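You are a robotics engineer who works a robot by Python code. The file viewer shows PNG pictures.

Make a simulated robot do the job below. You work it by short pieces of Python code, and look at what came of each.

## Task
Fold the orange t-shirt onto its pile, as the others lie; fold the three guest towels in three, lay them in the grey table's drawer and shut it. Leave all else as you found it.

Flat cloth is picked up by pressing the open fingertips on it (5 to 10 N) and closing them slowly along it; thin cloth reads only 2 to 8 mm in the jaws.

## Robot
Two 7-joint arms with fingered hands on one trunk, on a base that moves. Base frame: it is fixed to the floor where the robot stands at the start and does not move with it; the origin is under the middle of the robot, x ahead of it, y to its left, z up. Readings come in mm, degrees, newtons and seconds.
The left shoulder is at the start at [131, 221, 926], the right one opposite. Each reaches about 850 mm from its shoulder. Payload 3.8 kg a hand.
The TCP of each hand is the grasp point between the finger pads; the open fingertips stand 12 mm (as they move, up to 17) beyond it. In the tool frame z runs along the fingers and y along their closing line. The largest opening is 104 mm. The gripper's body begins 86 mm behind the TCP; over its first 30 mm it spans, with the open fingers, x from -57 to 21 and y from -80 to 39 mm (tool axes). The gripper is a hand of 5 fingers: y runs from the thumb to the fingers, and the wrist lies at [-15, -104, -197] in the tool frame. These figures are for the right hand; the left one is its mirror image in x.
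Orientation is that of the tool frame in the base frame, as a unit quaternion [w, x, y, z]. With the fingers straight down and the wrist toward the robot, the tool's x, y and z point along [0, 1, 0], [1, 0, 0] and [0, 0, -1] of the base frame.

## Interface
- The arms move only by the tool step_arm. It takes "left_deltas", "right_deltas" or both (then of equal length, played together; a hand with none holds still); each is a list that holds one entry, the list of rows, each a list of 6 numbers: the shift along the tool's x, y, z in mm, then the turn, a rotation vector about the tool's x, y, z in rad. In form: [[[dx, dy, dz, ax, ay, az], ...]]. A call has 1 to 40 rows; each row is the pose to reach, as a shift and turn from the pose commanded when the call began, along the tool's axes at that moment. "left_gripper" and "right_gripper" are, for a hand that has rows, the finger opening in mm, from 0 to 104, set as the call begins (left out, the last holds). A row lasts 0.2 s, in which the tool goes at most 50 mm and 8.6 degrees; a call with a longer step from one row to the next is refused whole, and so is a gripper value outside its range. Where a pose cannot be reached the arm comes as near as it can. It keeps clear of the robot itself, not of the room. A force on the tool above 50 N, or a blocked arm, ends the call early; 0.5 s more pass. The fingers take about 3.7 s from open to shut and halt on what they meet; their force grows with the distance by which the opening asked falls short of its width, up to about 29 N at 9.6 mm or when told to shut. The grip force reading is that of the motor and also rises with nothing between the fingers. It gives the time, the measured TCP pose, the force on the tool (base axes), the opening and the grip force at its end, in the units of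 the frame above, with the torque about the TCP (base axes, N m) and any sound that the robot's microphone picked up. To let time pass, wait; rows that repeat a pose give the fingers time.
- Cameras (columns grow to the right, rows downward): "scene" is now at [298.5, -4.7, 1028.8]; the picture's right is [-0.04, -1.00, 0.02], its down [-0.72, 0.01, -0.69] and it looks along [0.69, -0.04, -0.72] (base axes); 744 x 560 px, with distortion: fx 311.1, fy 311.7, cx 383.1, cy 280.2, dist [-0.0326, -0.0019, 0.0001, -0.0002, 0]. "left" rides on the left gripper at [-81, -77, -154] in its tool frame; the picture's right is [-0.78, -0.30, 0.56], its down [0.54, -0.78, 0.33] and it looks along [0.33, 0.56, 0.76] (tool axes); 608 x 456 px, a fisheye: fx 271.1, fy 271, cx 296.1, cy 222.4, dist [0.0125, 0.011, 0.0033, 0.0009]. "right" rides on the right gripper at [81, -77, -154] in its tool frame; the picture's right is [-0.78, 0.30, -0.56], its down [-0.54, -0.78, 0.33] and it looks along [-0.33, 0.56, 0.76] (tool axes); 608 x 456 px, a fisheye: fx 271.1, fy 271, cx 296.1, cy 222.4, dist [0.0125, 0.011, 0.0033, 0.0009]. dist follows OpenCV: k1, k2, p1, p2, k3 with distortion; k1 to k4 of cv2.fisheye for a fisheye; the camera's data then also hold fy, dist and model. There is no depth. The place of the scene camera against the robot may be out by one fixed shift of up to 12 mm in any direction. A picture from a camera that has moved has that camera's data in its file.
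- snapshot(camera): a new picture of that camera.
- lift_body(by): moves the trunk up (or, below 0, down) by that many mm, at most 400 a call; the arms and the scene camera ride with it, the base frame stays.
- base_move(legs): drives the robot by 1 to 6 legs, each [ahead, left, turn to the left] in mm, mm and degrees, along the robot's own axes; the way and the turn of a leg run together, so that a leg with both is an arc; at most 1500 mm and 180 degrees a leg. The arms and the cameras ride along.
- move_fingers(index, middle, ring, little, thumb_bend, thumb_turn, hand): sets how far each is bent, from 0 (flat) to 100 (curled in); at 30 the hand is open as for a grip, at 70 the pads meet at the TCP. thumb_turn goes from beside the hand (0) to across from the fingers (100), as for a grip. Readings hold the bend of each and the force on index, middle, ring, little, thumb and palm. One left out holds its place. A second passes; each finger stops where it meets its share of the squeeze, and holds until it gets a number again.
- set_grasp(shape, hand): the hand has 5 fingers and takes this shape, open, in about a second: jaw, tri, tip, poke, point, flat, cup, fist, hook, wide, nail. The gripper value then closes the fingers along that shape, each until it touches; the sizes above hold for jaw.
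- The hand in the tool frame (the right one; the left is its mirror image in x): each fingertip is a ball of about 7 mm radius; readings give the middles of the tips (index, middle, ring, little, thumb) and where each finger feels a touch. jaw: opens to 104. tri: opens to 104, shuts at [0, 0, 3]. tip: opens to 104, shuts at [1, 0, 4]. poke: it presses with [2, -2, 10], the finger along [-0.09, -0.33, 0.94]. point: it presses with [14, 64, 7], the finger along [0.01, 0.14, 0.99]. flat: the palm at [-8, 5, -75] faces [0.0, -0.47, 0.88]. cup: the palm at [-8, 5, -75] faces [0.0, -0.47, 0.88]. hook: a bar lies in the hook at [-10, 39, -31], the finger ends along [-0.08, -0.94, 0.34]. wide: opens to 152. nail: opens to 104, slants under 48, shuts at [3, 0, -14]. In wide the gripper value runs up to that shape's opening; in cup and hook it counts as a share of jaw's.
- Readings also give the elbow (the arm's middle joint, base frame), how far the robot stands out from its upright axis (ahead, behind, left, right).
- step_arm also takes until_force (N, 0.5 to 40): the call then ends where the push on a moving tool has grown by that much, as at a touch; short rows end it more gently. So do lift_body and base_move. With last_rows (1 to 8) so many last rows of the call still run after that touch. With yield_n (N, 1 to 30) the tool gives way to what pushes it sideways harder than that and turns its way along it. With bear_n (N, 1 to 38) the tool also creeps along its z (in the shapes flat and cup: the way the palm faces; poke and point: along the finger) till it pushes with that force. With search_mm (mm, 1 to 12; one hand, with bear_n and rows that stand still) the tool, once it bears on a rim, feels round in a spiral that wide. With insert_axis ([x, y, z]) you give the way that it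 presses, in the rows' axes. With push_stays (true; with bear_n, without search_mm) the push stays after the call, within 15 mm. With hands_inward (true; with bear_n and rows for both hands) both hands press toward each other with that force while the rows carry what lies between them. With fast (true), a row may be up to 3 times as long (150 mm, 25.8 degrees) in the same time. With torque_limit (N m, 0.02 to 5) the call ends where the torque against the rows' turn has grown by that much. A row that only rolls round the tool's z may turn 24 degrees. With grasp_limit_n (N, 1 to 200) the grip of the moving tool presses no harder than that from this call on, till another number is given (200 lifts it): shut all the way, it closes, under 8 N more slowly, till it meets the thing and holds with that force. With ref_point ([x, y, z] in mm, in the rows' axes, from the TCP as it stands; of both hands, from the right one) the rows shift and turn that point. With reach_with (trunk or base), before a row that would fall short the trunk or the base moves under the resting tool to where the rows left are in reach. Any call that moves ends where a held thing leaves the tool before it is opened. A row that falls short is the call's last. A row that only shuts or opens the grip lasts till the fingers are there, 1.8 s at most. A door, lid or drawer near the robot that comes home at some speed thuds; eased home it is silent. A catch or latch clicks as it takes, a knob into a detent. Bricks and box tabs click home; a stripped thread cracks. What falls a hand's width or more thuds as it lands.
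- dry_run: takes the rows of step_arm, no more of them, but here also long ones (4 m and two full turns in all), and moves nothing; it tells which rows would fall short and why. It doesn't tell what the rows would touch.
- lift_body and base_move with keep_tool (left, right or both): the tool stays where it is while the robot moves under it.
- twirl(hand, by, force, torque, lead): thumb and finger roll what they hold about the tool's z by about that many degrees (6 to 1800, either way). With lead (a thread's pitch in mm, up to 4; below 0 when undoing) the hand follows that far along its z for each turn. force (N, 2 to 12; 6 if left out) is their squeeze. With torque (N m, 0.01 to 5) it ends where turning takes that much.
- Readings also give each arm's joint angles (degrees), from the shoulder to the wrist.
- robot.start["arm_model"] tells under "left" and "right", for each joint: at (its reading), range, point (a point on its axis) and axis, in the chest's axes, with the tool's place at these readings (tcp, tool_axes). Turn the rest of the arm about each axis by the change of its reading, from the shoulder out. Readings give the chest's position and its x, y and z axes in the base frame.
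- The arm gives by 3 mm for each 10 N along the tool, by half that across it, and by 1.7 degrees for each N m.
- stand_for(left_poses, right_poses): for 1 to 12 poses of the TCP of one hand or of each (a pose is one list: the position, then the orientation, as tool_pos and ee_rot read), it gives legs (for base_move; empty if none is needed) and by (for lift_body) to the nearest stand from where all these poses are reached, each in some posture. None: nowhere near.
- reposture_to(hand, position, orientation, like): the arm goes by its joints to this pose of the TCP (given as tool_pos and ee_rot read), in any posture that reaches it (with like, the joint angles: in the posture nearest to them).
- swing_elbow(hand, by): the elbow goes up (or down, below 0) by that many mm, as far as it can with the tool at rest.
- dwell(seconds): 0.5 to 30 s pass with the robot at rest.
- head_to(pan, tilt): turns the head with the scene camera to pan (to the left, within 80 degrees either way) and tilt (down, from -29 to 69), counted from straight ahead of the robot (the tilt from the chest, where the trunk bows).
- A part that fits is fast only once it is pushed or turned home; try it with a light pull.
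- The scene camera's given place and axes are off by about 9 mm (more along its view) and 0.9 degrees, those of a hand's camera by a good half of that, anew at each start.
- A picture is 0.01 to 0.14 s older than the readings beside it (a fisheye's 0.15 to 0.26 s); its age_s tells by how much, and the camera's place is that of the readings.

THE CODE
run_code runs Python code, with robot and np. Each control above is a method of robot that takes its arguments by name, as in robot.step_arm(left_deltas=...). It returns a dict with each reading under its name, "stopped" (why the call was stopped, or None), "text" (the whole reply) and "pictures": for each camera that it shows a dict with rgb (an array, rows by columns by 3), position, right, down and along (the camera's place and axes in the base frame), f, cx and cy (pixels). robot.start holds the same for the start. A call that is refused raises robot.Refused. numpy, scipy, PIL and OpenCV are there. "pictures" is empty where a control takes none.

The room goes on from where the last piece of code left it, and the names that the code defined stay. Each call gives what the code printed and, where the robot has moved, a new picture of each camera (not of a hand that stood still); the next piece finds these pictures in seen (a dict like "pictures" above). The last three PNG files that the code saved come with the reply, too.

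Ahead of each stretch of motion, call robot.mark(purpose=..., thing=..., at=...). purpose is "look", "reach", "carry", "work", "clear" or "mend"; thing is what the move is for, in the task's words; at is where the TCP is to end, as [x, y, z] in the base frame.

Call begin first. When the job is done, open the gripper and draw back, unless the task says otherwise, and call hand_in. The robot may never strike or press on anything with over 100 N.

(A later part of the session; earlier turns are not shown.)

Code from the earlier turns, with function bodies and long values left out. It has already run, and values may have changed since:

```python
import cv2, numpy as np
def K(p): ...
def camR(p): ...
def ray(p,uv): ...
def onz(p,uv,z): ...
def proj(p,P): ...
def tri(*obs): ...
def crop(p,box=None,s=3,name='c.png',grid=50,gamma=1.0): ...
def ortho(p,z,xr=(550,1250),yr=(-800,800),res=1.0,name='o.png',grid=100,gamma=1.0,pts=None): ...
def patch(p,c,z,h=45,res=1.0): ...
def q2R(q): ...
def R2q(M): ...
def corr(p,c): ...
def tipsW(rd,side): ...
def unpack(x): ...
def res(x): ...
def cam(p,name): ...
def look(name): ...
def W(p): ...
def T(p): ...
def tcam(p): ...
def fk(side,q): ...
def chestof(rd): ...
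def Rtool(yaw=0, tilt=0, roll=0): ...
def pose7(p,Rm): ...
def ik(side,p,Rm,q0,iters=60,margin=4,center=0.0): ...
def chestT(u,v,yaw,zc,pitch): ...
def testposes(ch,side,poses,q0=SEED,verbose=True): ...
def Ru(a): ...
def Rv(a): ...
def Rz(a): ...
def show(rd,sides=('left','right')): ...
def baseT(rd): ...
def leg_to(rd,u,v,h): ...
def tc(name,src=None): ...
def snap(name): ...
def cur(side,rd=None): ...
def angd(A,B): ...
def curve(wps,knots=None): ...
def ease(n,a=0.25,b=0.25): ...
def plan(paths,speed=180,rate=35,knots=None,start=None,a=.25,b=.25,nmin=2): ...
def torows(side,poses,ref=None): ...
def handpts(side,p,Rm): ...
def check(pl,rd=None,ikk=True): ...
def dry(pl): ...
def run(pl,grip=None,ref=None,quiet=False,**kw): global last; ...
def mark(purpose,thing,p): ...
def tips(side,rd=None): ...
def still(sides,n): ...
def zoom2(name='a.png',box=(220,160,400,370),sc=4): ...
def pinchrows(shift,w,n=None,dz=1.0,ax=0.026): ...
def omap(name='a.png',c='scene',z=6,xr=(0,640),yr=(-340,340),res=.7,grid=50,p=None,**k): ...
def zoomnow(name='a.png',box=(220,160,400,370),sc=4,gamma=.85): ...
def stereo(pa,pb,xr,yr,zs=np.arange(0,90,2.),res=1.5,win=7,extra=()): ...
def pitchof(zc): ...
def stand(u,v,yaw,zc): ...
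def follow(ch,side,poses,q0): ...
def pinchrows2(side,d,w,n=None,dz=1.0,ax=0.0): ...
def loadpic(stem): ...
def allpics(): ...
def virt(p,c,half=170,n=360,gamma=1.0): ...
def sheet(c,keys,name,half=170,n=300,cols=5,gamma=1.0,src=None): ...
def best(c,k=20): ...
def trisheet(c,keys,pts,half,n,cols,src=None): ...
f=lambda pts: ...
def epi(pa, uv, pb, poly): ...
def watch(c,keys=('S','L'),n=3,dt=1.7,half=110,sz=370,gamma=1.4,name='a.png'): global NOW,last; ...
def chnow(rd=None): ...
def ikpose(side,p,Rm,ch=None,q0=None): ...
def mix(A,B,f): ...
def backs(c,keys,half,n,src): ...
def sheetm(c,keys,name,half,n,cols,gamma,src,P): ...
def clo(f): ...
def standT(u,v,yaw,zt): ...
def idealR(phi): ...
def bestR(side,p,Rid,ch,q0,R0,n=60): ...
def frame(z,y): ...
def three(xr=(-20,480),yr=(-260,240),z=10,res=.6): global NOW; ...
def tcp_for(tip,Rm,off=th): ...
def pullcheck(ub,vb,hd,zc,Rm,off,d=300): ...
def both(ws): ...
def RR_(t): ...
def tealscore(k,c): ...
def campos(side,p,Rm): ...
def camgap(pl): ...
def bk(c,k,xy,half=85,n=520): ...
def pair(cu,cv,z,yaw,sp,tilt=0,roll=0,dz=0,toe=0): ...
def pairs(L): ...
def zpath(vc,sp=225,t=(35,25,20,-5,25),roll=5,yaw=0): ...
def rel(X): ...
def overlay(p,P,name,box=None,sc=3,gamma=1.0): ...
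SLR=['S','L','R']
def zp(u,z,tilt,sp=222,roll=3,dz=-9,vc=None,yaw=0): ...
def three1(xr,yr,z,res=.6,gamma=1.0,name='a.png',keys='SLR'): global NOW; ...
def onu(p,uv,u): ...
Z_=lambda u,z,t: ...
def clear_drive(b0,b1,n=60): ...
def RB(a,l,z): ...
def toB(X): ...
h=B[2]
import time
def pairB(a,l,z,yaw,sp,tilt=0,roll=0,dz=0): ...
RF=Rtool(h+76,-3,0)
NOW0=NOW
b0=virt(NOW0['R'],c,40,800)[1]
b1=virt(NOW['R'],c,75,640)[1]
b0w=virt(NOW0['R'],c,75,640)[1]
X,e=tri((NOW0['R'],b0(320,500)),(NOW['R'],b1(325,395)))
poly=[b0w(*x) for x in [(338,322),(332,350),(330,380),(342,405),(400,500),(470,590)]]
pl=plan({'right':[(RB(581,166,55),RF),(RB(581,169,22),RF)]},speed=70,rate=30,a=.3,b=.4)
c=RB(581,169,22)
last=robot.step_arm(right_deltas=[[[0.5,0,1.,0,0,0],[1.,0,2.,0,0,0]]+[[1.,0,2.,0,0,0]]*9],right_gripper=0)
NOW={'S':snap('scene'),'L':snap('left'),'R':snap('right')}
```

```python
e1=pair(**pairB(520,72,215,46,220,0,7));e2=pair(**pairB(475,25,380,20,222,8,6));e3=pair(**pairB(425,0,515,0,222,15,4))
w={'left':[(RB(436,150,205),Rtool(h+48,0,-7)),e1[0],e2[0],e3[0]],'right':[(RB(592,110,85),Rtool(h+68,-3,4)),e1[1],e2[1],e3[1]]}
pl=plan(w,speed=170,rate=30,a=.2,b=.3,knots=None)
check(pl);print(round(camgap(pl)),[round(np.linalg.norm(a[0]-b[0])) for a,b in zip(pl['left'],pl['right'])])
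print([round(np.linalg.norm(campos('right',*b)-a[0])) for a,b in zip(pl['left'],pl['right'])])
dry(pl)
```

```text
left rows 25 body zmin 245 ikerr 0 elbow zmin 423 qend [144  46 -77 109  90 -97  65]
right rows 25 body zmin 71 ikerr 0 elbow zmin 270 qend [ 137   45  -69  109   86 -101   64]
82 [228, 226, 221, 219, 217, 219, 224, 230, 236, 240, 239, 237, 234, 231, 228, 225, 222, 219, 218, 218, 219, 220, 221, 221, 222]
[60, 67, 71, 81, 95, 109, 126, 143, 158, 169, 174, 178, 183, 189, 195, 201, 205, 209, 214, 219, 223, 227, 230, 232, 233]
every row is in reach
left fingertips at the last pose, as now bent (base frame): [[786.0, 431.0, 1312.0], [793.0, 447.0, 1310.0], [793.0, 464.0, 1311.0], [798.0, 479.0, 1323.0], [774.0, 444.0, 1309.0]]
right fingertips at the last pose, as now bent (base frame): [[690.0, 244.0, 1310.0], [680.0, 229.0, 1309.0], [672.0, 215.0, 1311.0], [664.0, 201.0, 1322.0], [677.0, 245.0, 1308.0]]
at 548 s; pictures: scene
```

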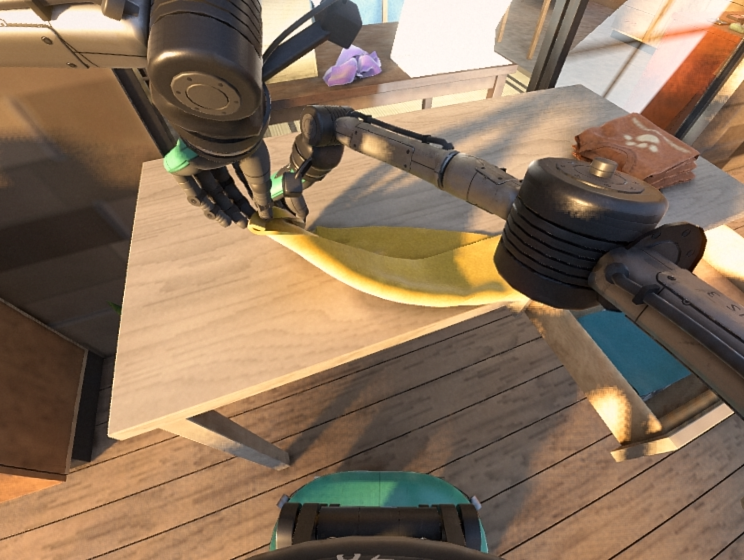

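```python
def clampsp(pl,mx):
    L=[];R_=[]
    for i,((a,Ra),(b,Rb)) in enumerate(zip(pl['left'],pl['right'])):
        d=np.linalg.norm(a-b)
        if d>mx and i>1: u_=(a-b)/d*(d-mx)/2;a=a-u_;b=b+u_
        L.append((a,Ra));R_.append((b,Rb))
    return {'left':L,'right':R_}
pl=clampsp(pl,222);print(round(camgap(pl)))
mark('carry','yellow guest towel',e3[1][0])
run(pl)
time.sleep(2)
NOW={'S':snap('scene'),'L':snap('left'),'R':snap('right')}
zoomnow('a.png')
mid=(cur('left')[0]+cur('right')[0])/2
cb=np.r_[mid[:2],25]
sheet(cb,SLR,'b.png',200,640,3,1.0,NOW)
```

```text
82
t 553.5 stopped None base [349.7, 521.8, -25.4] trunk [-217.0, 239.0] chest [-324.8  428.3  345.7] pitch 8.6 out [460.0, 370.0, 480.0, 480.0]
  left [ 94.7 380.1 515.4] F [-0.3  0.1 -0.2] w 0.0 g 29.2 ff [0.0, 0.0, 0.1, 0.0, 0.1, 0.0] q [144  46 -77 109  90 -96  65] elb [  3 742 505]
  right [ 12.  174.2 514.5] F [-0.3  0.5 -0.6] w 0.0 g 29.5 ff [0.0, 0.0, 0.0, 0.0, 0.0, 0.0] q [ 139   46  -70  109   87 -101   65] elb [-285  -28  493]
   left off [-1.   0.1  0.4] ang 0.4
   right off [-2.5  0.8 -0.5] ang 0.2
at 556 s; pictures: scene, right, left, a.png, b.png
```

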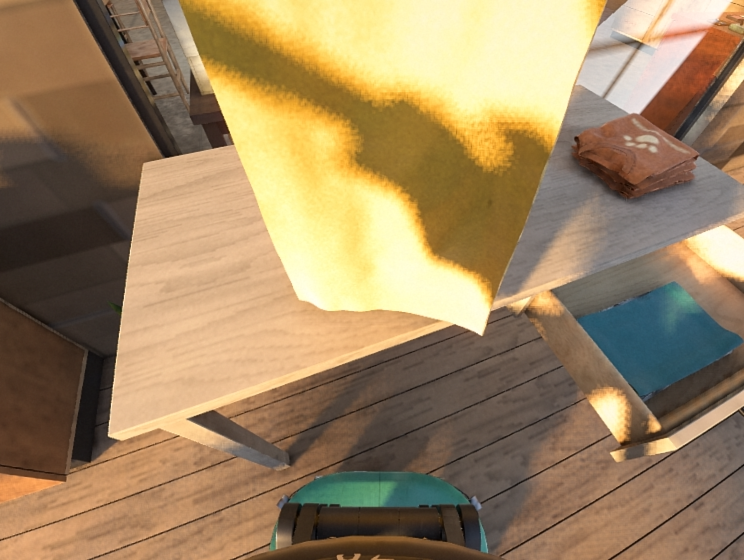

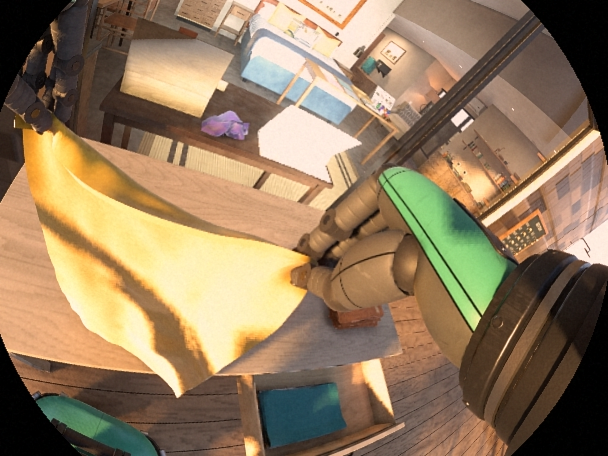

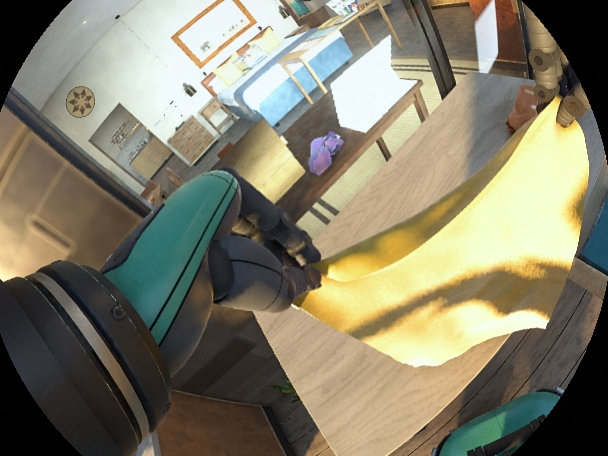

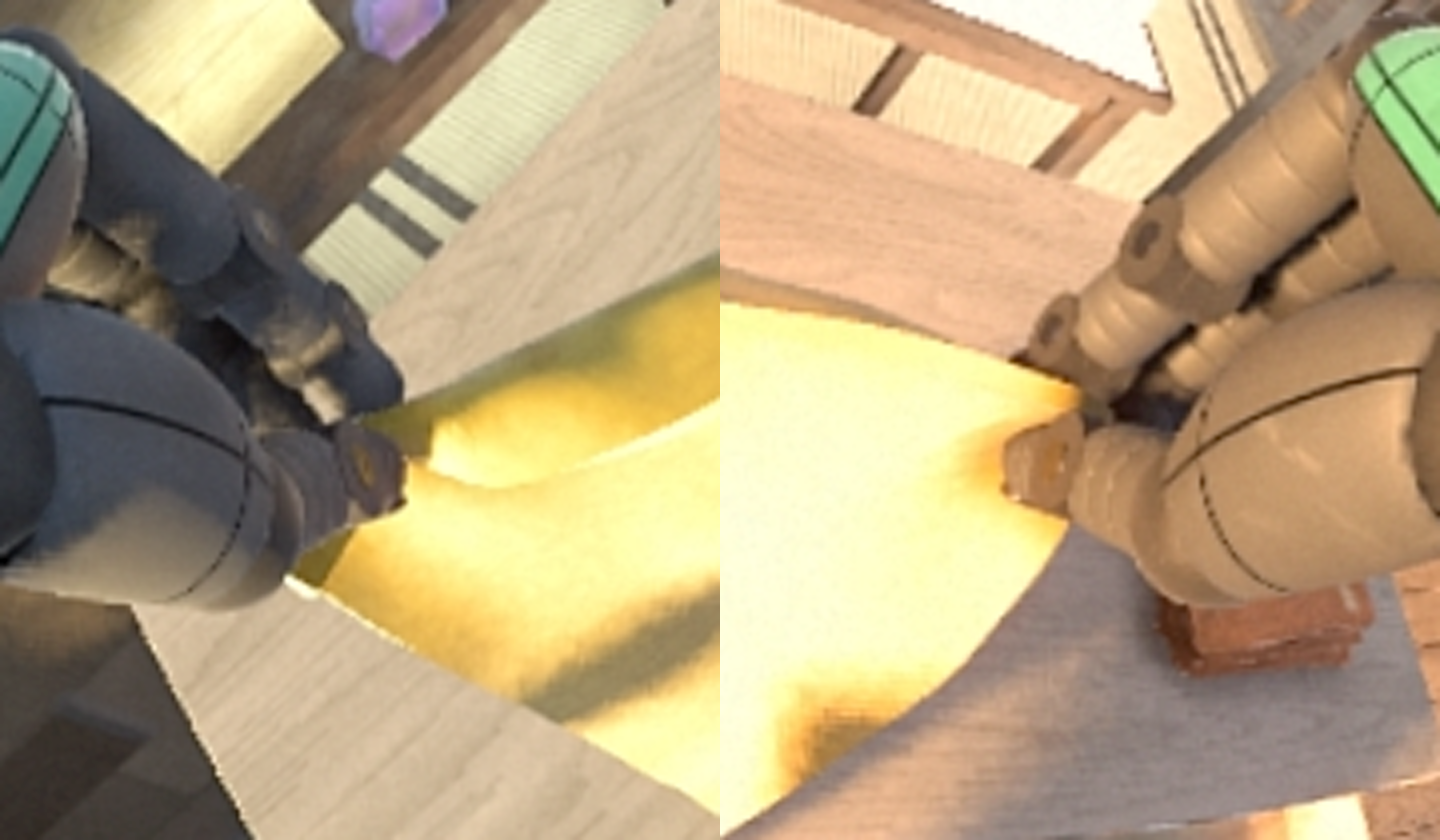

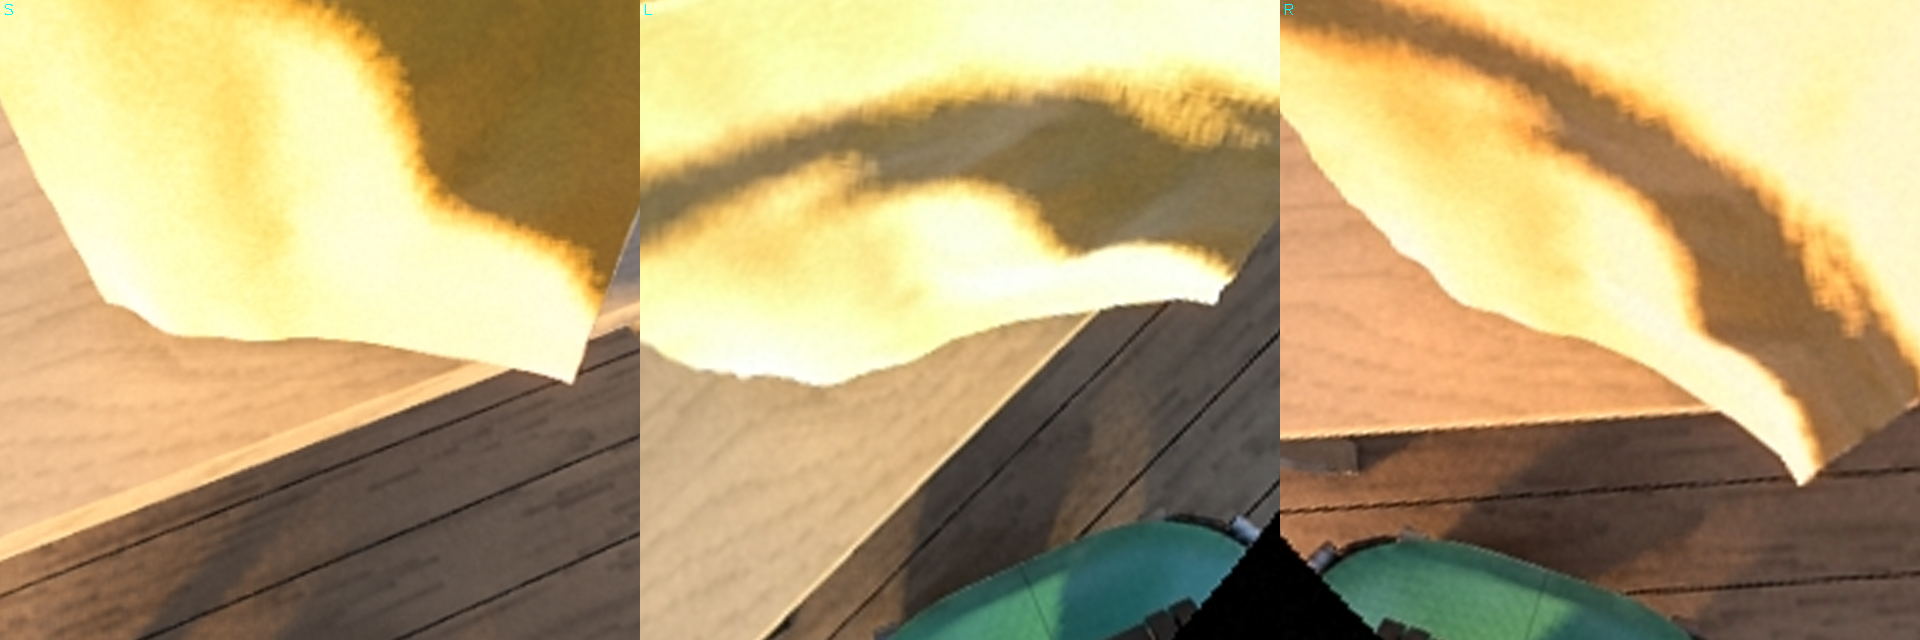

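```python
def relB(X): return (Rz(-h)@(X-mid)).round()
for nm,pts in [('BR',[(572,383),(1217,303),(1802,487)]),('BL',[(105,302),(742,375),(1400,252)]),('k',[(172,334),(828,386),(1462,303)]),('m',[(305,338),(985,329),(1580,338)])]:
    X,e=trisheet(cb,SLR,pts,200,640,3,NOW);print(nm,X.round(),e,relB(X))
bS=virt(NOW['S'],cb,200,640)[1];bR=virt(NOW['R'],cb,200,640)[1];bL=virt(NOW['L'],cb,200,640)[1]
polyR=[bR(*x) for x in [(182,303),(300,338),(370,372),(445,415),(522,487)]]
for q in [(400,348),(480,361),(530,372)]: print(relB(epi(NOW['S'],bS(*q),NOW['R'],polyR)[0]))
polyR=[bR(*x) for x in [(522,487),(580,445),(639,400)]]
for q in [(590,330),(610,280),(635,215)]: print('side',relB(epi(NOW['S'],bS(*q),NOW['R'],polyR)[0]))
sheet(mid+[0,0,-40],['L','R'],'a.png',150,700,2,1.5,NOW)
def zpath2(vc,t,sp=236,roll=0):
    K=[(-235,vc,515,0,sp,15,roll),(-45,vc,490,0,sp,t[0],roll),(-50,vc,385,0,sp,t[1],roll),(-213,vc,240,0,sp,t[2],roll),(-45,vc,75,0,sp,t[3],roll),(-200,vc,-82,0,sp,t[4],0),(-225,vc,-70,0,sp,t[5],0)]
    w=pairs(K);out={}
    for sd in w:
        L=[]
        for (a,Ra),(b,Rb) in zip(w[sd][:-1],w[sd][1:]):
            for f in np.linspace(0,1,5)[:-1]: L.append((a+(b-a)*f,mix(Ra,Rb,f)))
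        out[sd]=L+[w[sd][-1]]
    return out
for bu in (-600,-630,-660):
  for t in [(-5,-15,-35,-5,-15,-30),(-15,-30,-35,-10,-15,-35)]:
    Z=zpath2(-255,t);ch=standT(bu,-255,0,345)
    we,mg,Q,El=follow(ch,'left',Z['left'],last['left_joint angles']);print(bu,t,round(we),mg.round(),Q[::4,3].round(),Q[::4,5].round())
```

```text
BR [-54. 165.  48.] [2.4, 3.8, 3.9] [ -59. -144. -467.]
BL [112. 399.  31.] [0.5, 8.7, 8.9] [  10.  134. -484.]
k [ 75. 364.  27.] [2.0, 4.9, 6.3] [ -12.   89. -488.]
m [ 37. 285.  41.] [8.5, 12.8, 5.0] [ -18.    2. -474.]
[ -24.  -49. -484.]
[ -36.  -95. -481.]
[ -50. -120. -469.]
side [ -69. -130. -394.]
side [ -74. -122. -345.]
side [ -76. -117. -300.]
-600 (-5, -15, -35, -5, -15, -30) 0 [22. 48. 32. 27. 59. 12. 83.] [114.  64.  75. 112. 103. 117. 113.] [-103.  -99.  -97.  -97.  -65.  -63.  -65.]
-600 (-15, -30, -35, -10, -15, -35) 0 [22. 39. 34. 27. 59.  7. 84.] [114.  47.  53. 112.  99. 117. 109.] [-103. -106. -108.  -98.  -67.  -63.  -66.]
-630 (-5, -15, -35, -5, -15, -30) 0 [24. 43. 34. 33. 61. 14. 88.] [111.  54.  65. 106.  95. 111. 107.] [-101.  -97.  -96.  -97.  -63.  -61.  -64.]
-630 (-15, -30, -35, -10, -15, -35) 0 [24. 30. 37. 26. 62.  7. 89.] [111.  28.  35. 106.  91. 111. 102.] [-101. -105. -108.  -98.  -66.  -62.  -67.]
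-660 (-5, -15, -35, -5, -15, -30) 0 [26. 36. 37. 37. 62. 16. 92.] [107.  40.  53.  98.  87. 105. 100.] [-99. -95. -95. -98. -62. -59. -64.]
-660 (-15, -30, -35, -10, -15, -35) 121 [15. 15.  2.  2. 16.  2. 72.] [107.   9.   7.  98.  82. 105.  95.] [ -99. -102. -107.  -67.  -37.  -39.  -44.]
at 556 s; pictures: a.png
```

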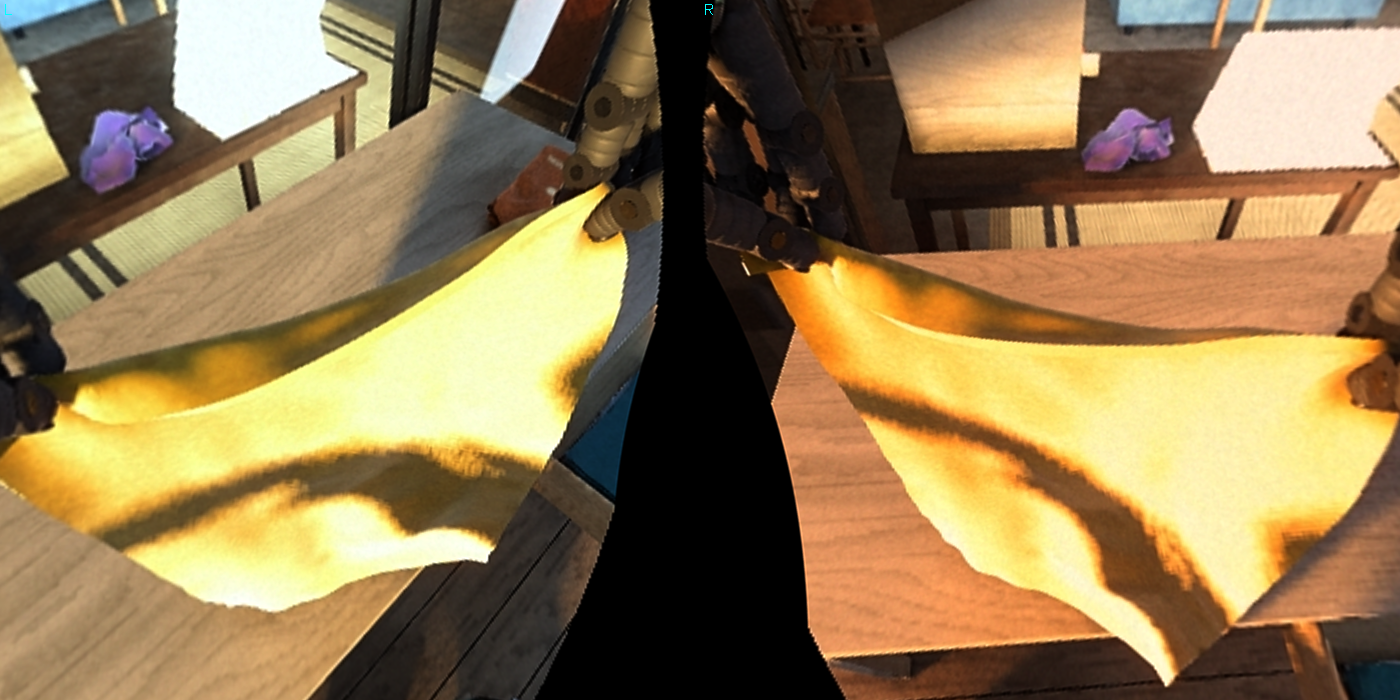

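```python
b1=(-615,-250,0);print(clear_drive(baseT(last),b1))
lg=leg_to(last,*b1);print(lg)
mark('carry','yellow guest towel',(-190,-250,515))
last=robot.base_move(legs=[lg]);show(last,('left','right'));print(baseT(last))
```

```text
67
[-143.4931998583401, -725.9126366641265, 21.479999999999997]
t 561.8 stopped None base [46.1, -134.7, -3.3] trunk [-218.0, 239.0] chest [-585.8 -245.1  345.9] pitch 8.6 out [460.0, 380.0, 480.0, 480.0]
  left [-178.7 -131.9  514.8] F [-0.   0.1 -0.4] w 0.0 g 29.2 ff [0.0, 0.0, 0.0, 0.0, 0.0, 0.1] q [144  46 -77 109  90 -96  65] elb [-400  168  504]
  right [-178.2 -354.2  514.2] F [-0.6  0.5 -0.6] w 0.0 g 29.1 ff [0.0, 0.1, 0.0, 0.0, 0.0, 0.1] q [ 139   46  -70  109   87 -101   65] elb [-378 -653  493]
[-598.4 -243.3    0.6]
at 562 s; pictures: scene, right, left
```

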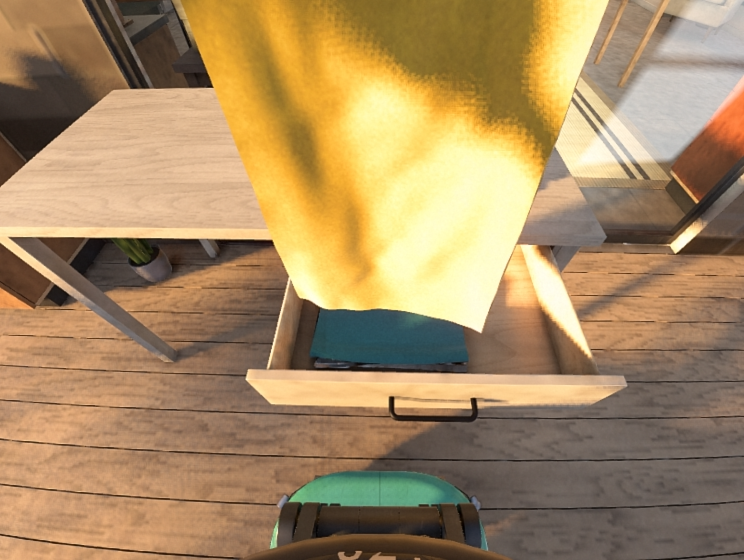

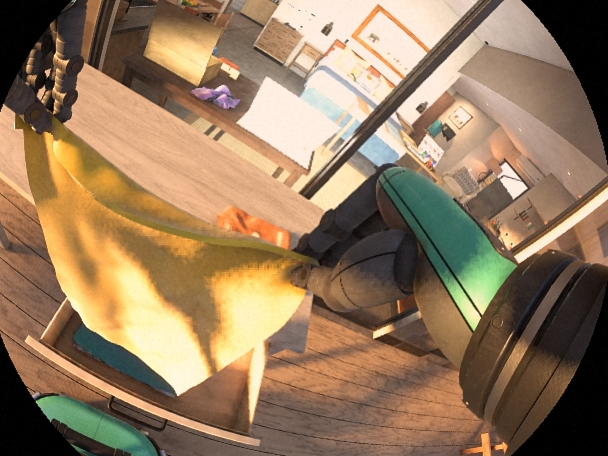

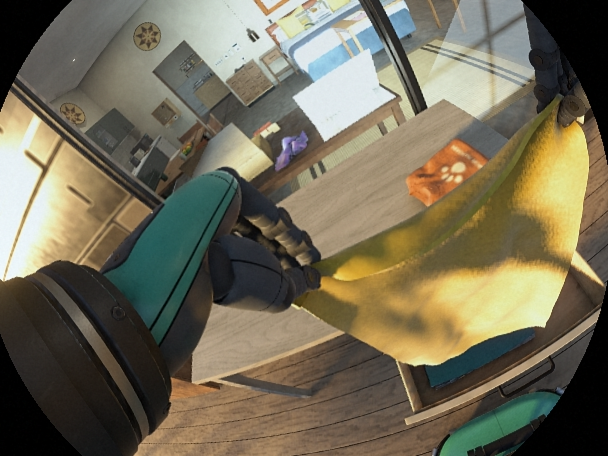

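```python
VC=-257
def yp(u,z,tilt,sp=236,dz=0,yaw=0,rl=-3,rr=-8,ty=10,vc=None):
    v=VC if vc is None else vc;x=Rz(yaw)@np.array([0,1.,0]);c_=np.array([u,v,z],float)
    return (c_+x*sp/2+[0,0,dz/2],Rtool(yaw,tilt,rl)),(c_-x*sp/2-[0,0,dz/2],Rtool(yaw+ty,tilt,rr))
def ys(L): return {'left':[p[0] for p in L],'right':[p[1] for p in L]}
pl=plan(ys([yp(-95,470,-8,sp=231,rr=-3,ty=6,rl=-7),yp(-52,402,-22,rl=-8)]),speed=80,rate=25,a=.3,b=.45)
check(pl);print(round(camgap(pl)))
mark('carry','yellow guest towel',(-52,VC,402))
run(pl)
time.sleep(2.5)
NOW={'S':snap('scene'),'L':snap('left'),'R':snap('right')}
cb=(-70,-257,-85)
sheet(cb,SLR,'a.png',200,640,3,.9,NOW)
```

```text
left rows 17 body zmin 417 ikerr 0 elbow zmin 471 qend [ 127   26  -85   65  101 -100   45]
right rows 17 body zmin 421 ikerr 0 elbow zmin 471 qend [ 126   24  -83   65   92 -107   27]
83
t 566.0 stopped None base [46.1, -134.8, -3.3] trunk [-218.0, 239.0] chest [-585.6 -245.7  344.9] pitch 8.7 out [620.0, 380.0, 400.0, 390.0]
  left [ -52.3 -139.9  402. ] F [ 0.1 -0.1 -0.2] w 0.0 g 29.0 ff [0.1, 0.1, 0.0, 0.1, 0.0, 0.0] q [ 126   26  -84   66  100 -101   46] elb [-307   82  468]
  right [ -51.9 -375.5  402.2] F [-0.2  0.3 -0.6] w 0.0 g 30.1 ff [0.0, 0.0, 0.0, 0.0, 0.0, 0.0] q [ 126   24  -83   65   92 -107   27] elb [-298 -558  471]
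   left off [-0.3 -0.9 -0. ] ang 0.2
   right off [ 0.1 -0.5  0.2] ang 0.3
at 568 s; pictures: scene, right, left, a.png
```

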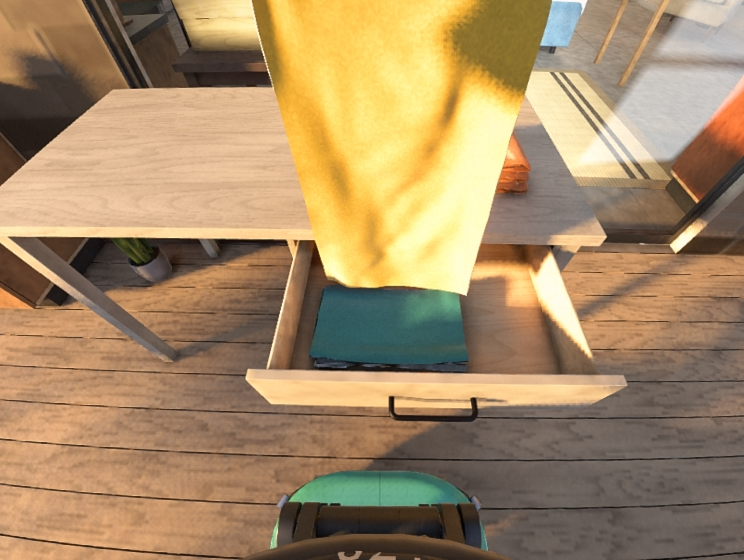

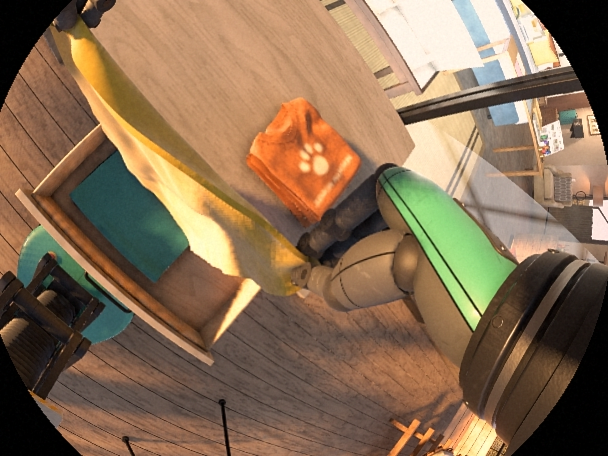

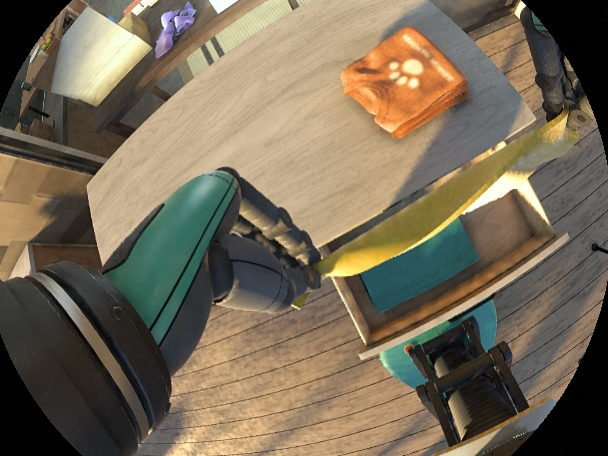

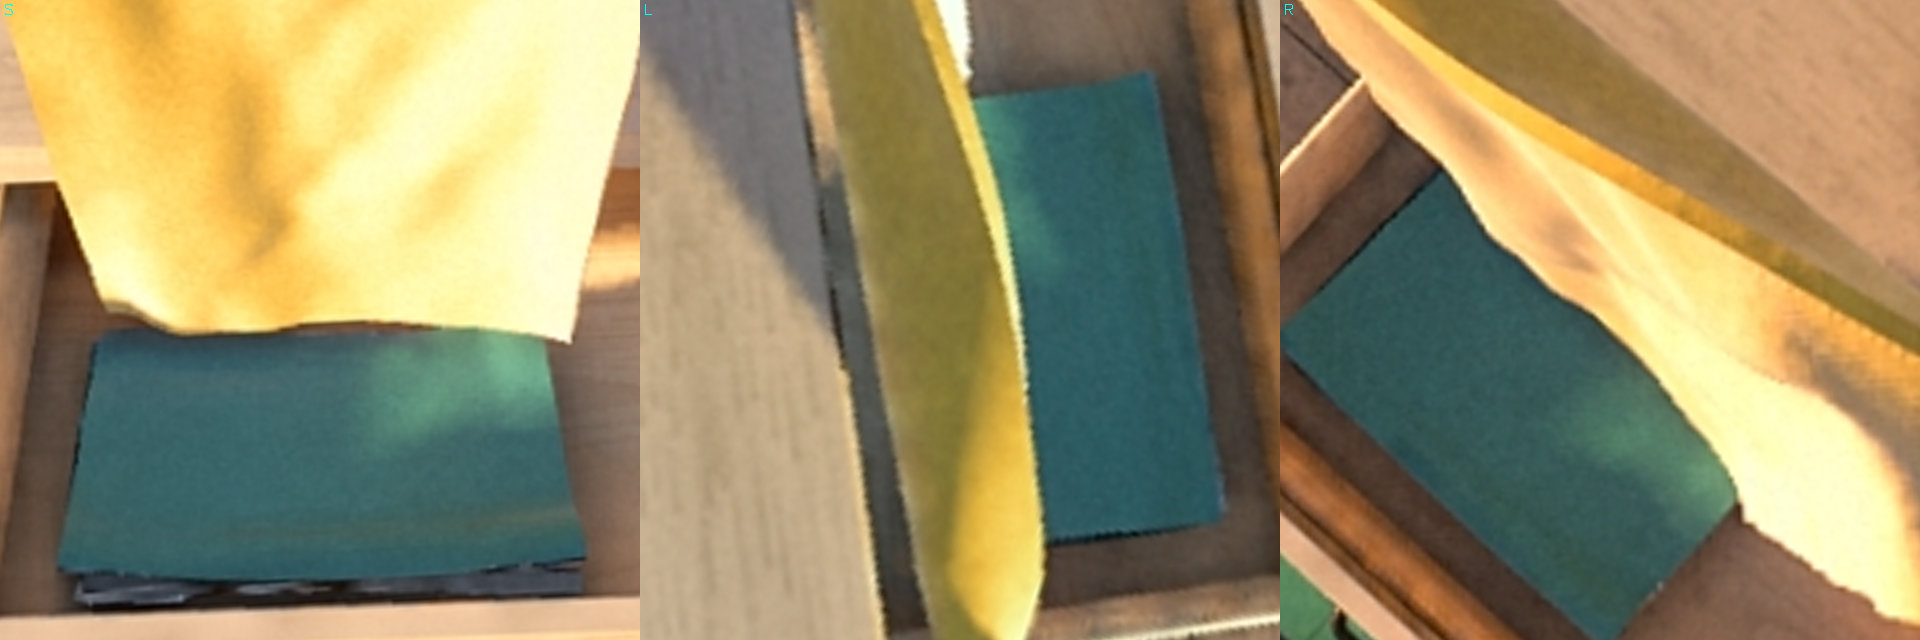

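```python
for nm,pts in [('BR',[(572,343),(968,78),(1744,520)]),('k',[(175,332),(1492,238)]),('m',[(270,330),(1560,293)]),('teal NR',[(586,556),(1152,72)]),('teal NL',[(59,568),(1224,520)])]:
    X,e=trisheet(cb,SLR,pts,200,640,3,NOW);print(nm,X.round(),e)
bS=virt(NOW['S'],cb,200,640)[1]
for q in [(105,308),(175,332),(270,330),(360,321),(470,328),(572,343)]: print([onz(NOW['S'],bS(*q),z)[0][:2].round().tolist() for z in (-70,-85)])
for q in [(97,340),(545,338),(59,568),(586,556),(320,582)]: print('teal',onz(NOW['S'],bS(*q),-115)[0].round())
```

```text
BR [-100. -407.  -75.] [1.8, 2.0, 2.5]
k [ -77. -170.  -84.] [2.7, 2.7]
m [ -74. -226.  -89.] [0.7, 0.7]
teal NR [-222. -402. -109.] [0.6, 0.6]
teal NL [-218. -106. -110.] [0.5, 0.5]
[[-67.0, -126.0], [-56.0, -122.0]]
[[-87.0, -169.0], [-76.0, -167.0]]
[[-87.0, -226.0], [-77.0, -226.0]]
[[-83.0, -281.0], [-72.0, -282.0]]
[[-90.0, -347.0], [-80.0, -350.0]]
[[-103.0, -407.0], [-93.0, -412.0]]
teal [ -60. -112. -115.]
teal [ -69. -404. -115.]
teal [-216. -105. -115.]
teal [-219. -403. -115.]
teal [-229. -252. -115.]
at 568 s; pictures: none, as the robot has not moved
```

```python
VC=-252
Y=lambda u,z,t,yaw=0,**k: yp(u,z,t,yaw=yaw,rl=-8,**k)
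pl=plan(ys([Y(-43,392,-23,4),Y(-48,373,-24,6),Y(-88,350,-30,4),Y(-135,306,-38,1.5)]),speed=65,rate=22,a=.15,b=.25)
check(pl);print(round(camgap(pl)))
print(np.array([(a[0]+b[0])/2 for a,b in zip(pl['left'],pl['right'])]).round()[:,[0,2]].T)
mark('work','yellow guest towel',(-135,VC,306))
run(pl)
three1((-270,50),(-450,-60),-108,.6,.9)
```

```text
left rows 18 body zmin 300 ikerr 0 elbow zmin 420 qend [ 117   38  -85   88  109 -102   59]
right rows 18 body zmin 303 ikerr 0 elbow zmin 426 qend [ 117   32  -85   85  101 -111   38]
81
[[ -50.  -46.  -43.  -45.  -48.  -53.  -62.  -72.  -82.  -91.  -99. -106. -114. -121. -127. -131. -134. -135.]
 [ 401.  398.  392.  383.  373.  367.  362.  358.  353.  348.  342.  335.  329.  322.  316.  311.  308.  306.]]
t 571.6 stopped None base [46.1, -134.8, -3.3] trunk [-218.0, 239.0] chest [-586.  -245.7  345.4] pitch 8.6 out [560.0, 380.0, 450.0, 420.0]
  left [-138.7 -134.5  306.2] F [ 0.2 -0.2 -0.1] w 0.0 g 29.3 ff [0.0, 0.0, 0.1, 0.0, 0.1, 0.1] q [ 118   39  -86   88  110 -101   59] elb [-319  138  425]
  right [-133.1 -370.6  306.4] F [ 0.1  0.5 -0.7] w 0.0 g 28.4 ff [0.0, 0.0, 0.0, 0.0, 0.0, 0.0] q [ 126   32  -97   85  108 -105   36] elb [-308 -595  458]
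   left off [-0.6 -0.5  0.2] ang 0.3
   right off [-1.2 -0.6  0.4] ang 0.5
at 572 s; pictures: scene, right, left, a.png
```

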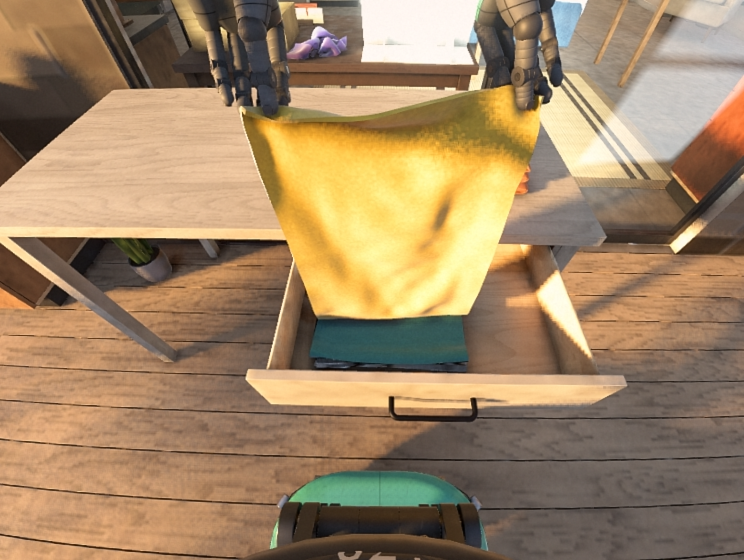

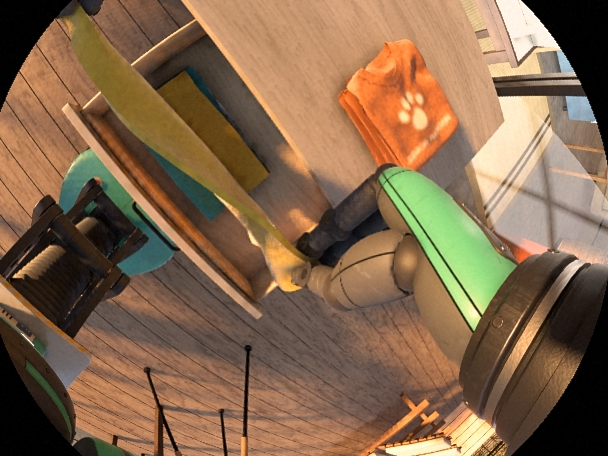

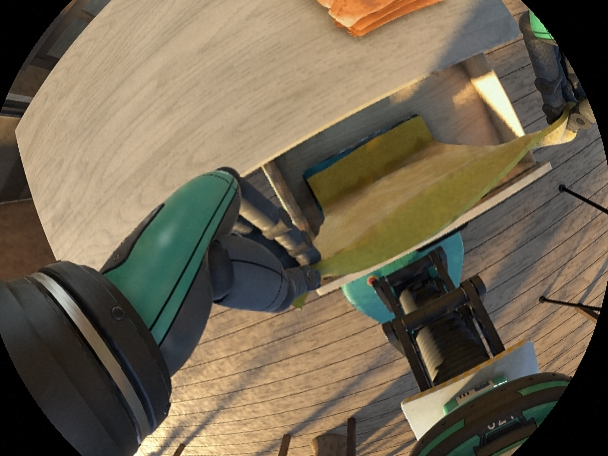

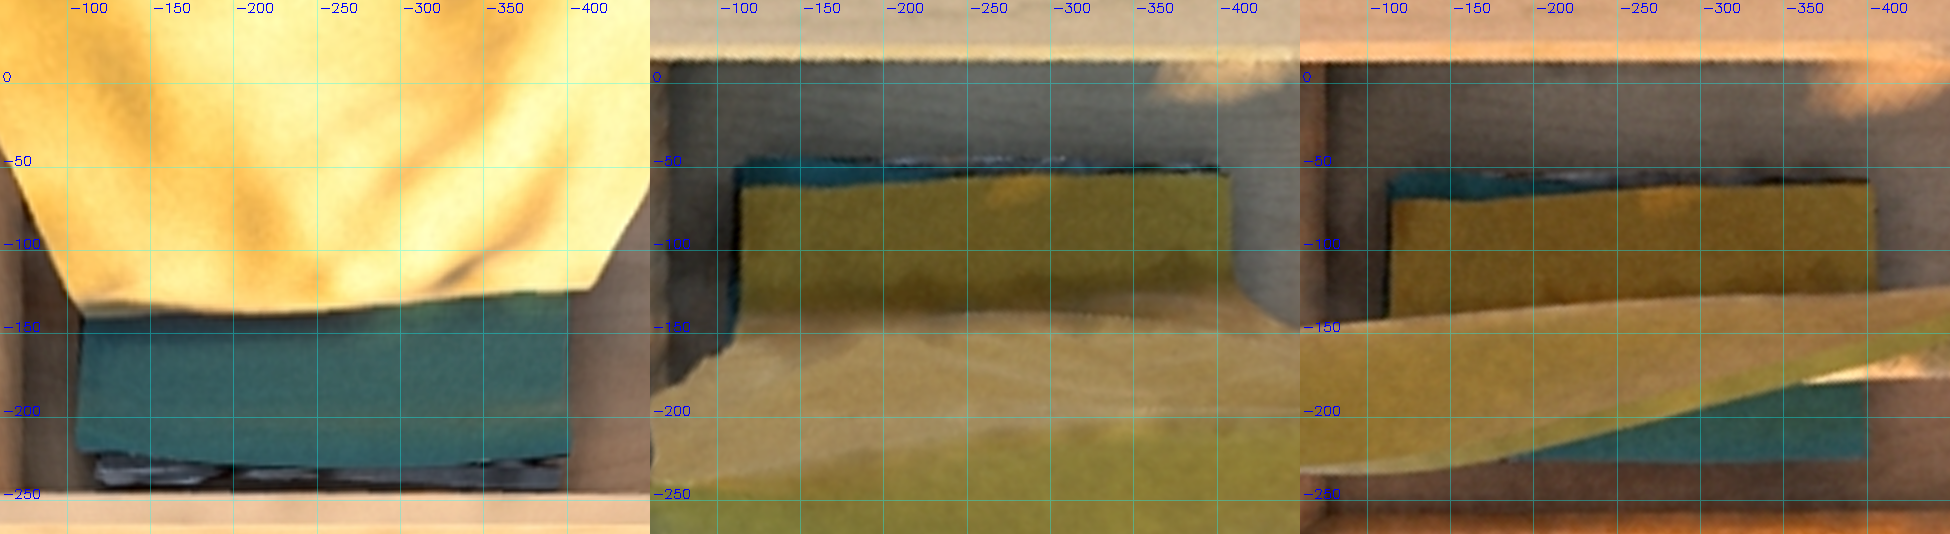

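```python
VC=-253
pl=plan(ys([Y(-209,233,-36,1.5)]),speed=100,rate=22,a=.3,b=.35)
check(pl)
mark('work','yellow guest towel',(-209,VC,233))
run(pl,quiet=True)
three1((-270,50),(-450,-60),-105,.6,.9,name='b.png')
pl=plan(ys([Y(-60,86,-5,1.5,ty=6,rr=-5)]),speed=110,rate=25,a=.25,b=.3)
check(pl);print(round(camgap(pl)))
mark('work','yellow guest towel',(-60,VC,86))
run(pl)
three1((-270,50),(-450,-60),-100,.6,.9)
```

```text
left rows 8 body zmin 229 ikerr 0 elbow zmin 396 qend [114  51 -88 114 106 -92  70]
right rows 8 body zmin 233 ikerr 0 elbow zmin 434 qend [124  43 -99 111 105 -96  51]
left rows 13 body zmin 123 ikerr 0 elbow zmin 342 qend [ 100   48 -101  109   60  -62   75]
right rows 13 body zmin 128 ikerr 0 elbow zmin 371 qend [ 109   44 -110  108   61  -63   65]
83
t 578.4 stopped None base [46.1, -134.9, -3.3] trunk [-218.0, 239.0] chest [-586.2 -246.   346. ] pitch 8.6 out [590.0, 380.0, 490.0, 480.0]
  left [ -63.3 -135.1   85.8] F [ 0.1  0.  -0.1] w 0.0 g 29.3 ff [0.0, 0.0, 0.1, 0.0, 0.0, 0.0] q [ 100   48 -100  109   59  -62   74] elb [-334  175  340]
  right [ -57.5 -371.3   86.2] F [-0.5  0.6 -0.4] w 0.0 g 29.2 ff [0.0, 0.1, 0.1, 0.0, 0.0, 0.0] q [ 109   44 -110  108   61  -63   65] elb [-317 -649  372]
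   left off [-0.2 -0.1 -0.2] ang 0.4
   right off [-0.5 -0.3  0.2] ang 0.1
at 579 s; pictures: scene, right, left, b.png, a.png
```

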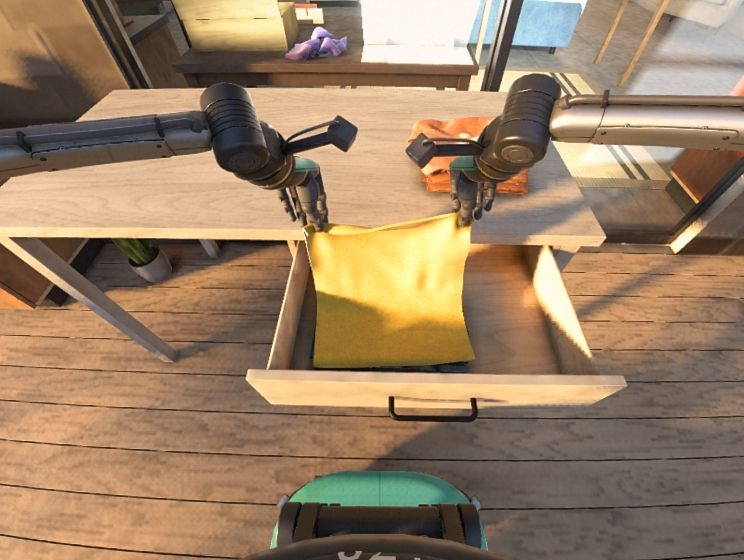

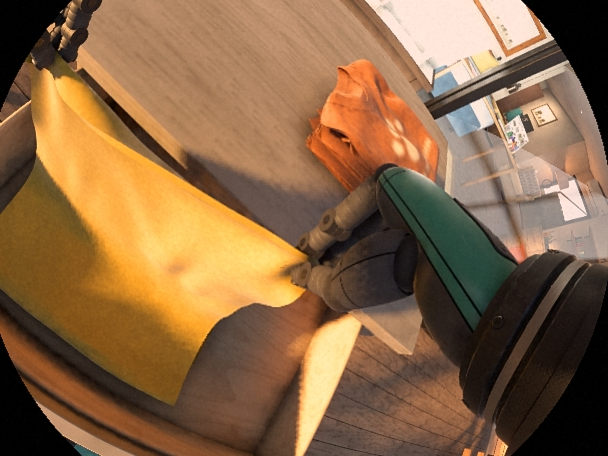

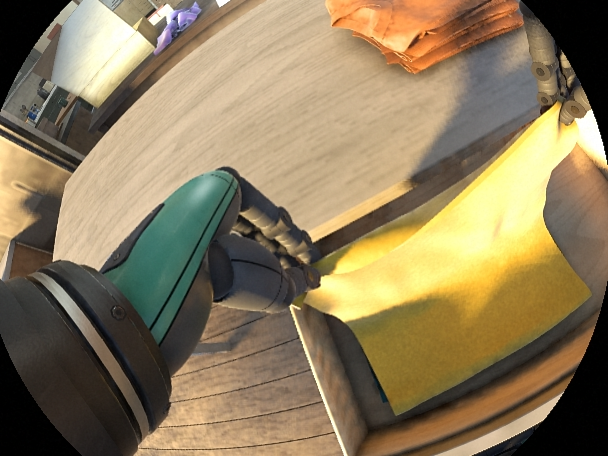

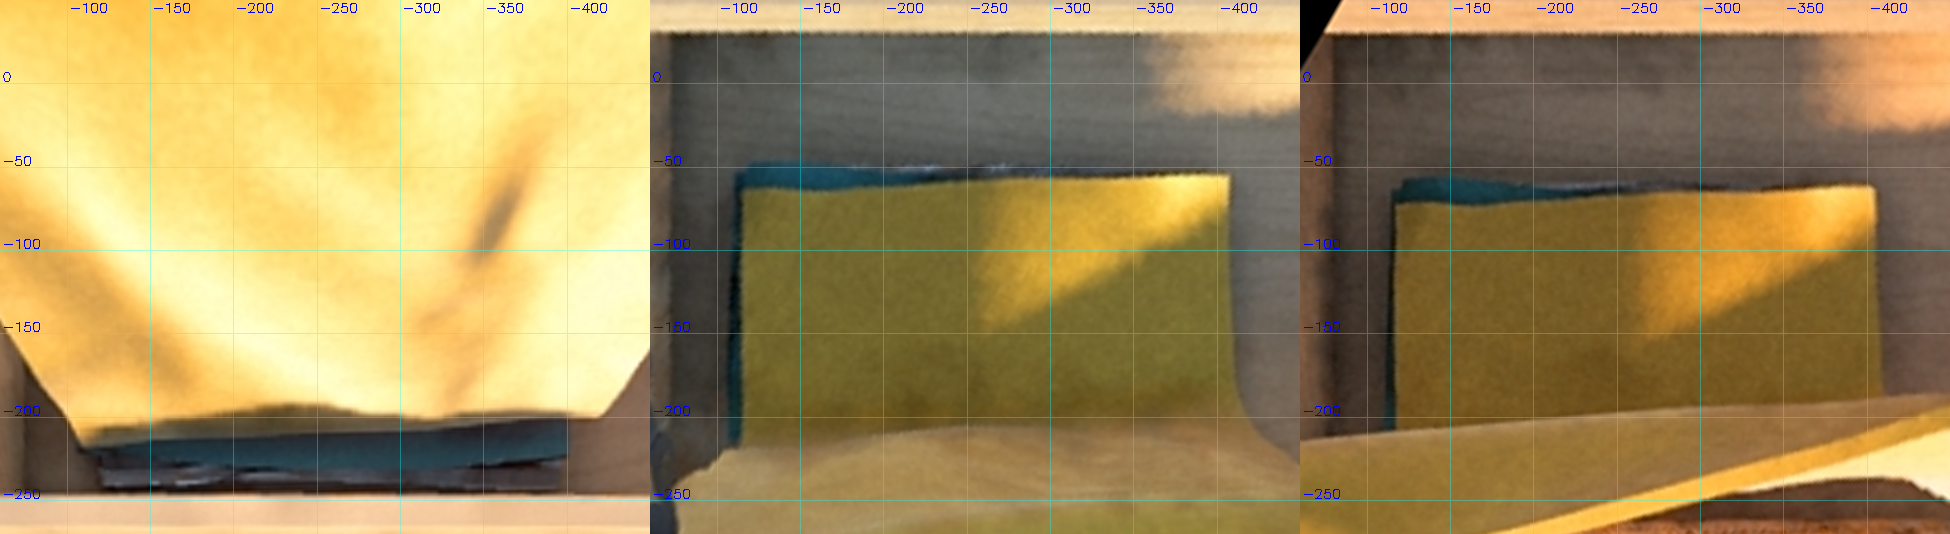

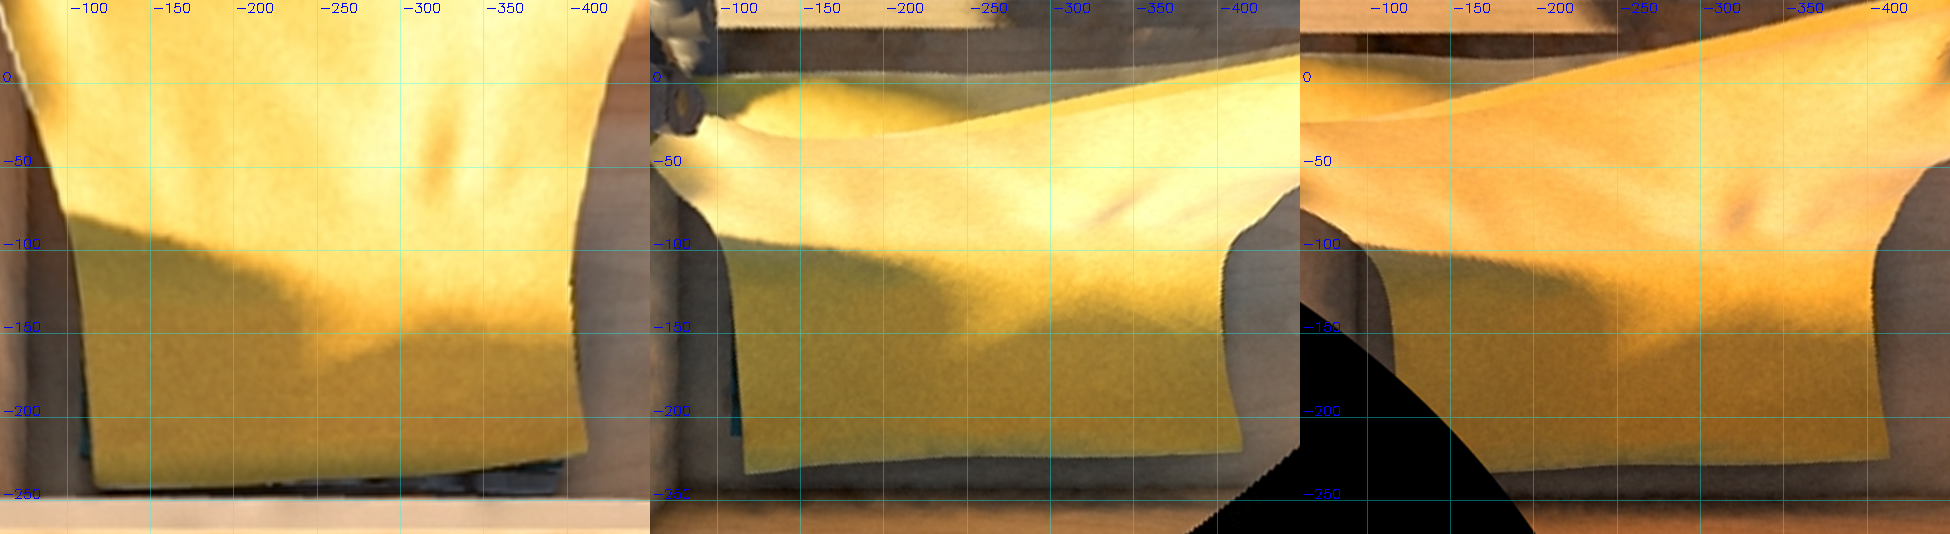

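```python
pl=plan(ys([Y(-33,86,-2,.3,ty=6,rr=-5,dz=2)]),speed=50,rate=25,a=.3,b=.4)
mark('work','yellow guest towel',(-33,VC,86))
run(pl)
three1((-270,50),(-450,-60),-100,.6,.9)
```

```text
t 580.0 stopped None base [46.1, -134.8, -3.3] trunk [-218.0, 239.0] chest [-586.  -245.7  345.2] pitch 8.6 out [620.0, 380.0, 480.0, 470.0]
  left [ -33.8 -135.3   87.2] F [-0.2  0.1 -0.1] w 0.0 g 29.2 ff [0.0, 0.0, 0.0, 0.0, 0.0, 0.1] q [ 100   46 -101  105   58  -59   73] elb [-326  166  340]
  right [ -31.8 -370.8   84.5] F [-0.2  0.5 -0.2] w 0.0 g 29.1 ff [0.1, 0.1, 0.0, 0.0, 0.0, 0.0] q [ 108   43 -110  104   58  -62   66] elb [-310 -642  367]
   left off [-0.2 -0.3  0.2] ang 0.1
   right off [ 0.6  0.2 -0.5] ang 0.1
at 581 s; pictures: scene, right, left, a.png
```

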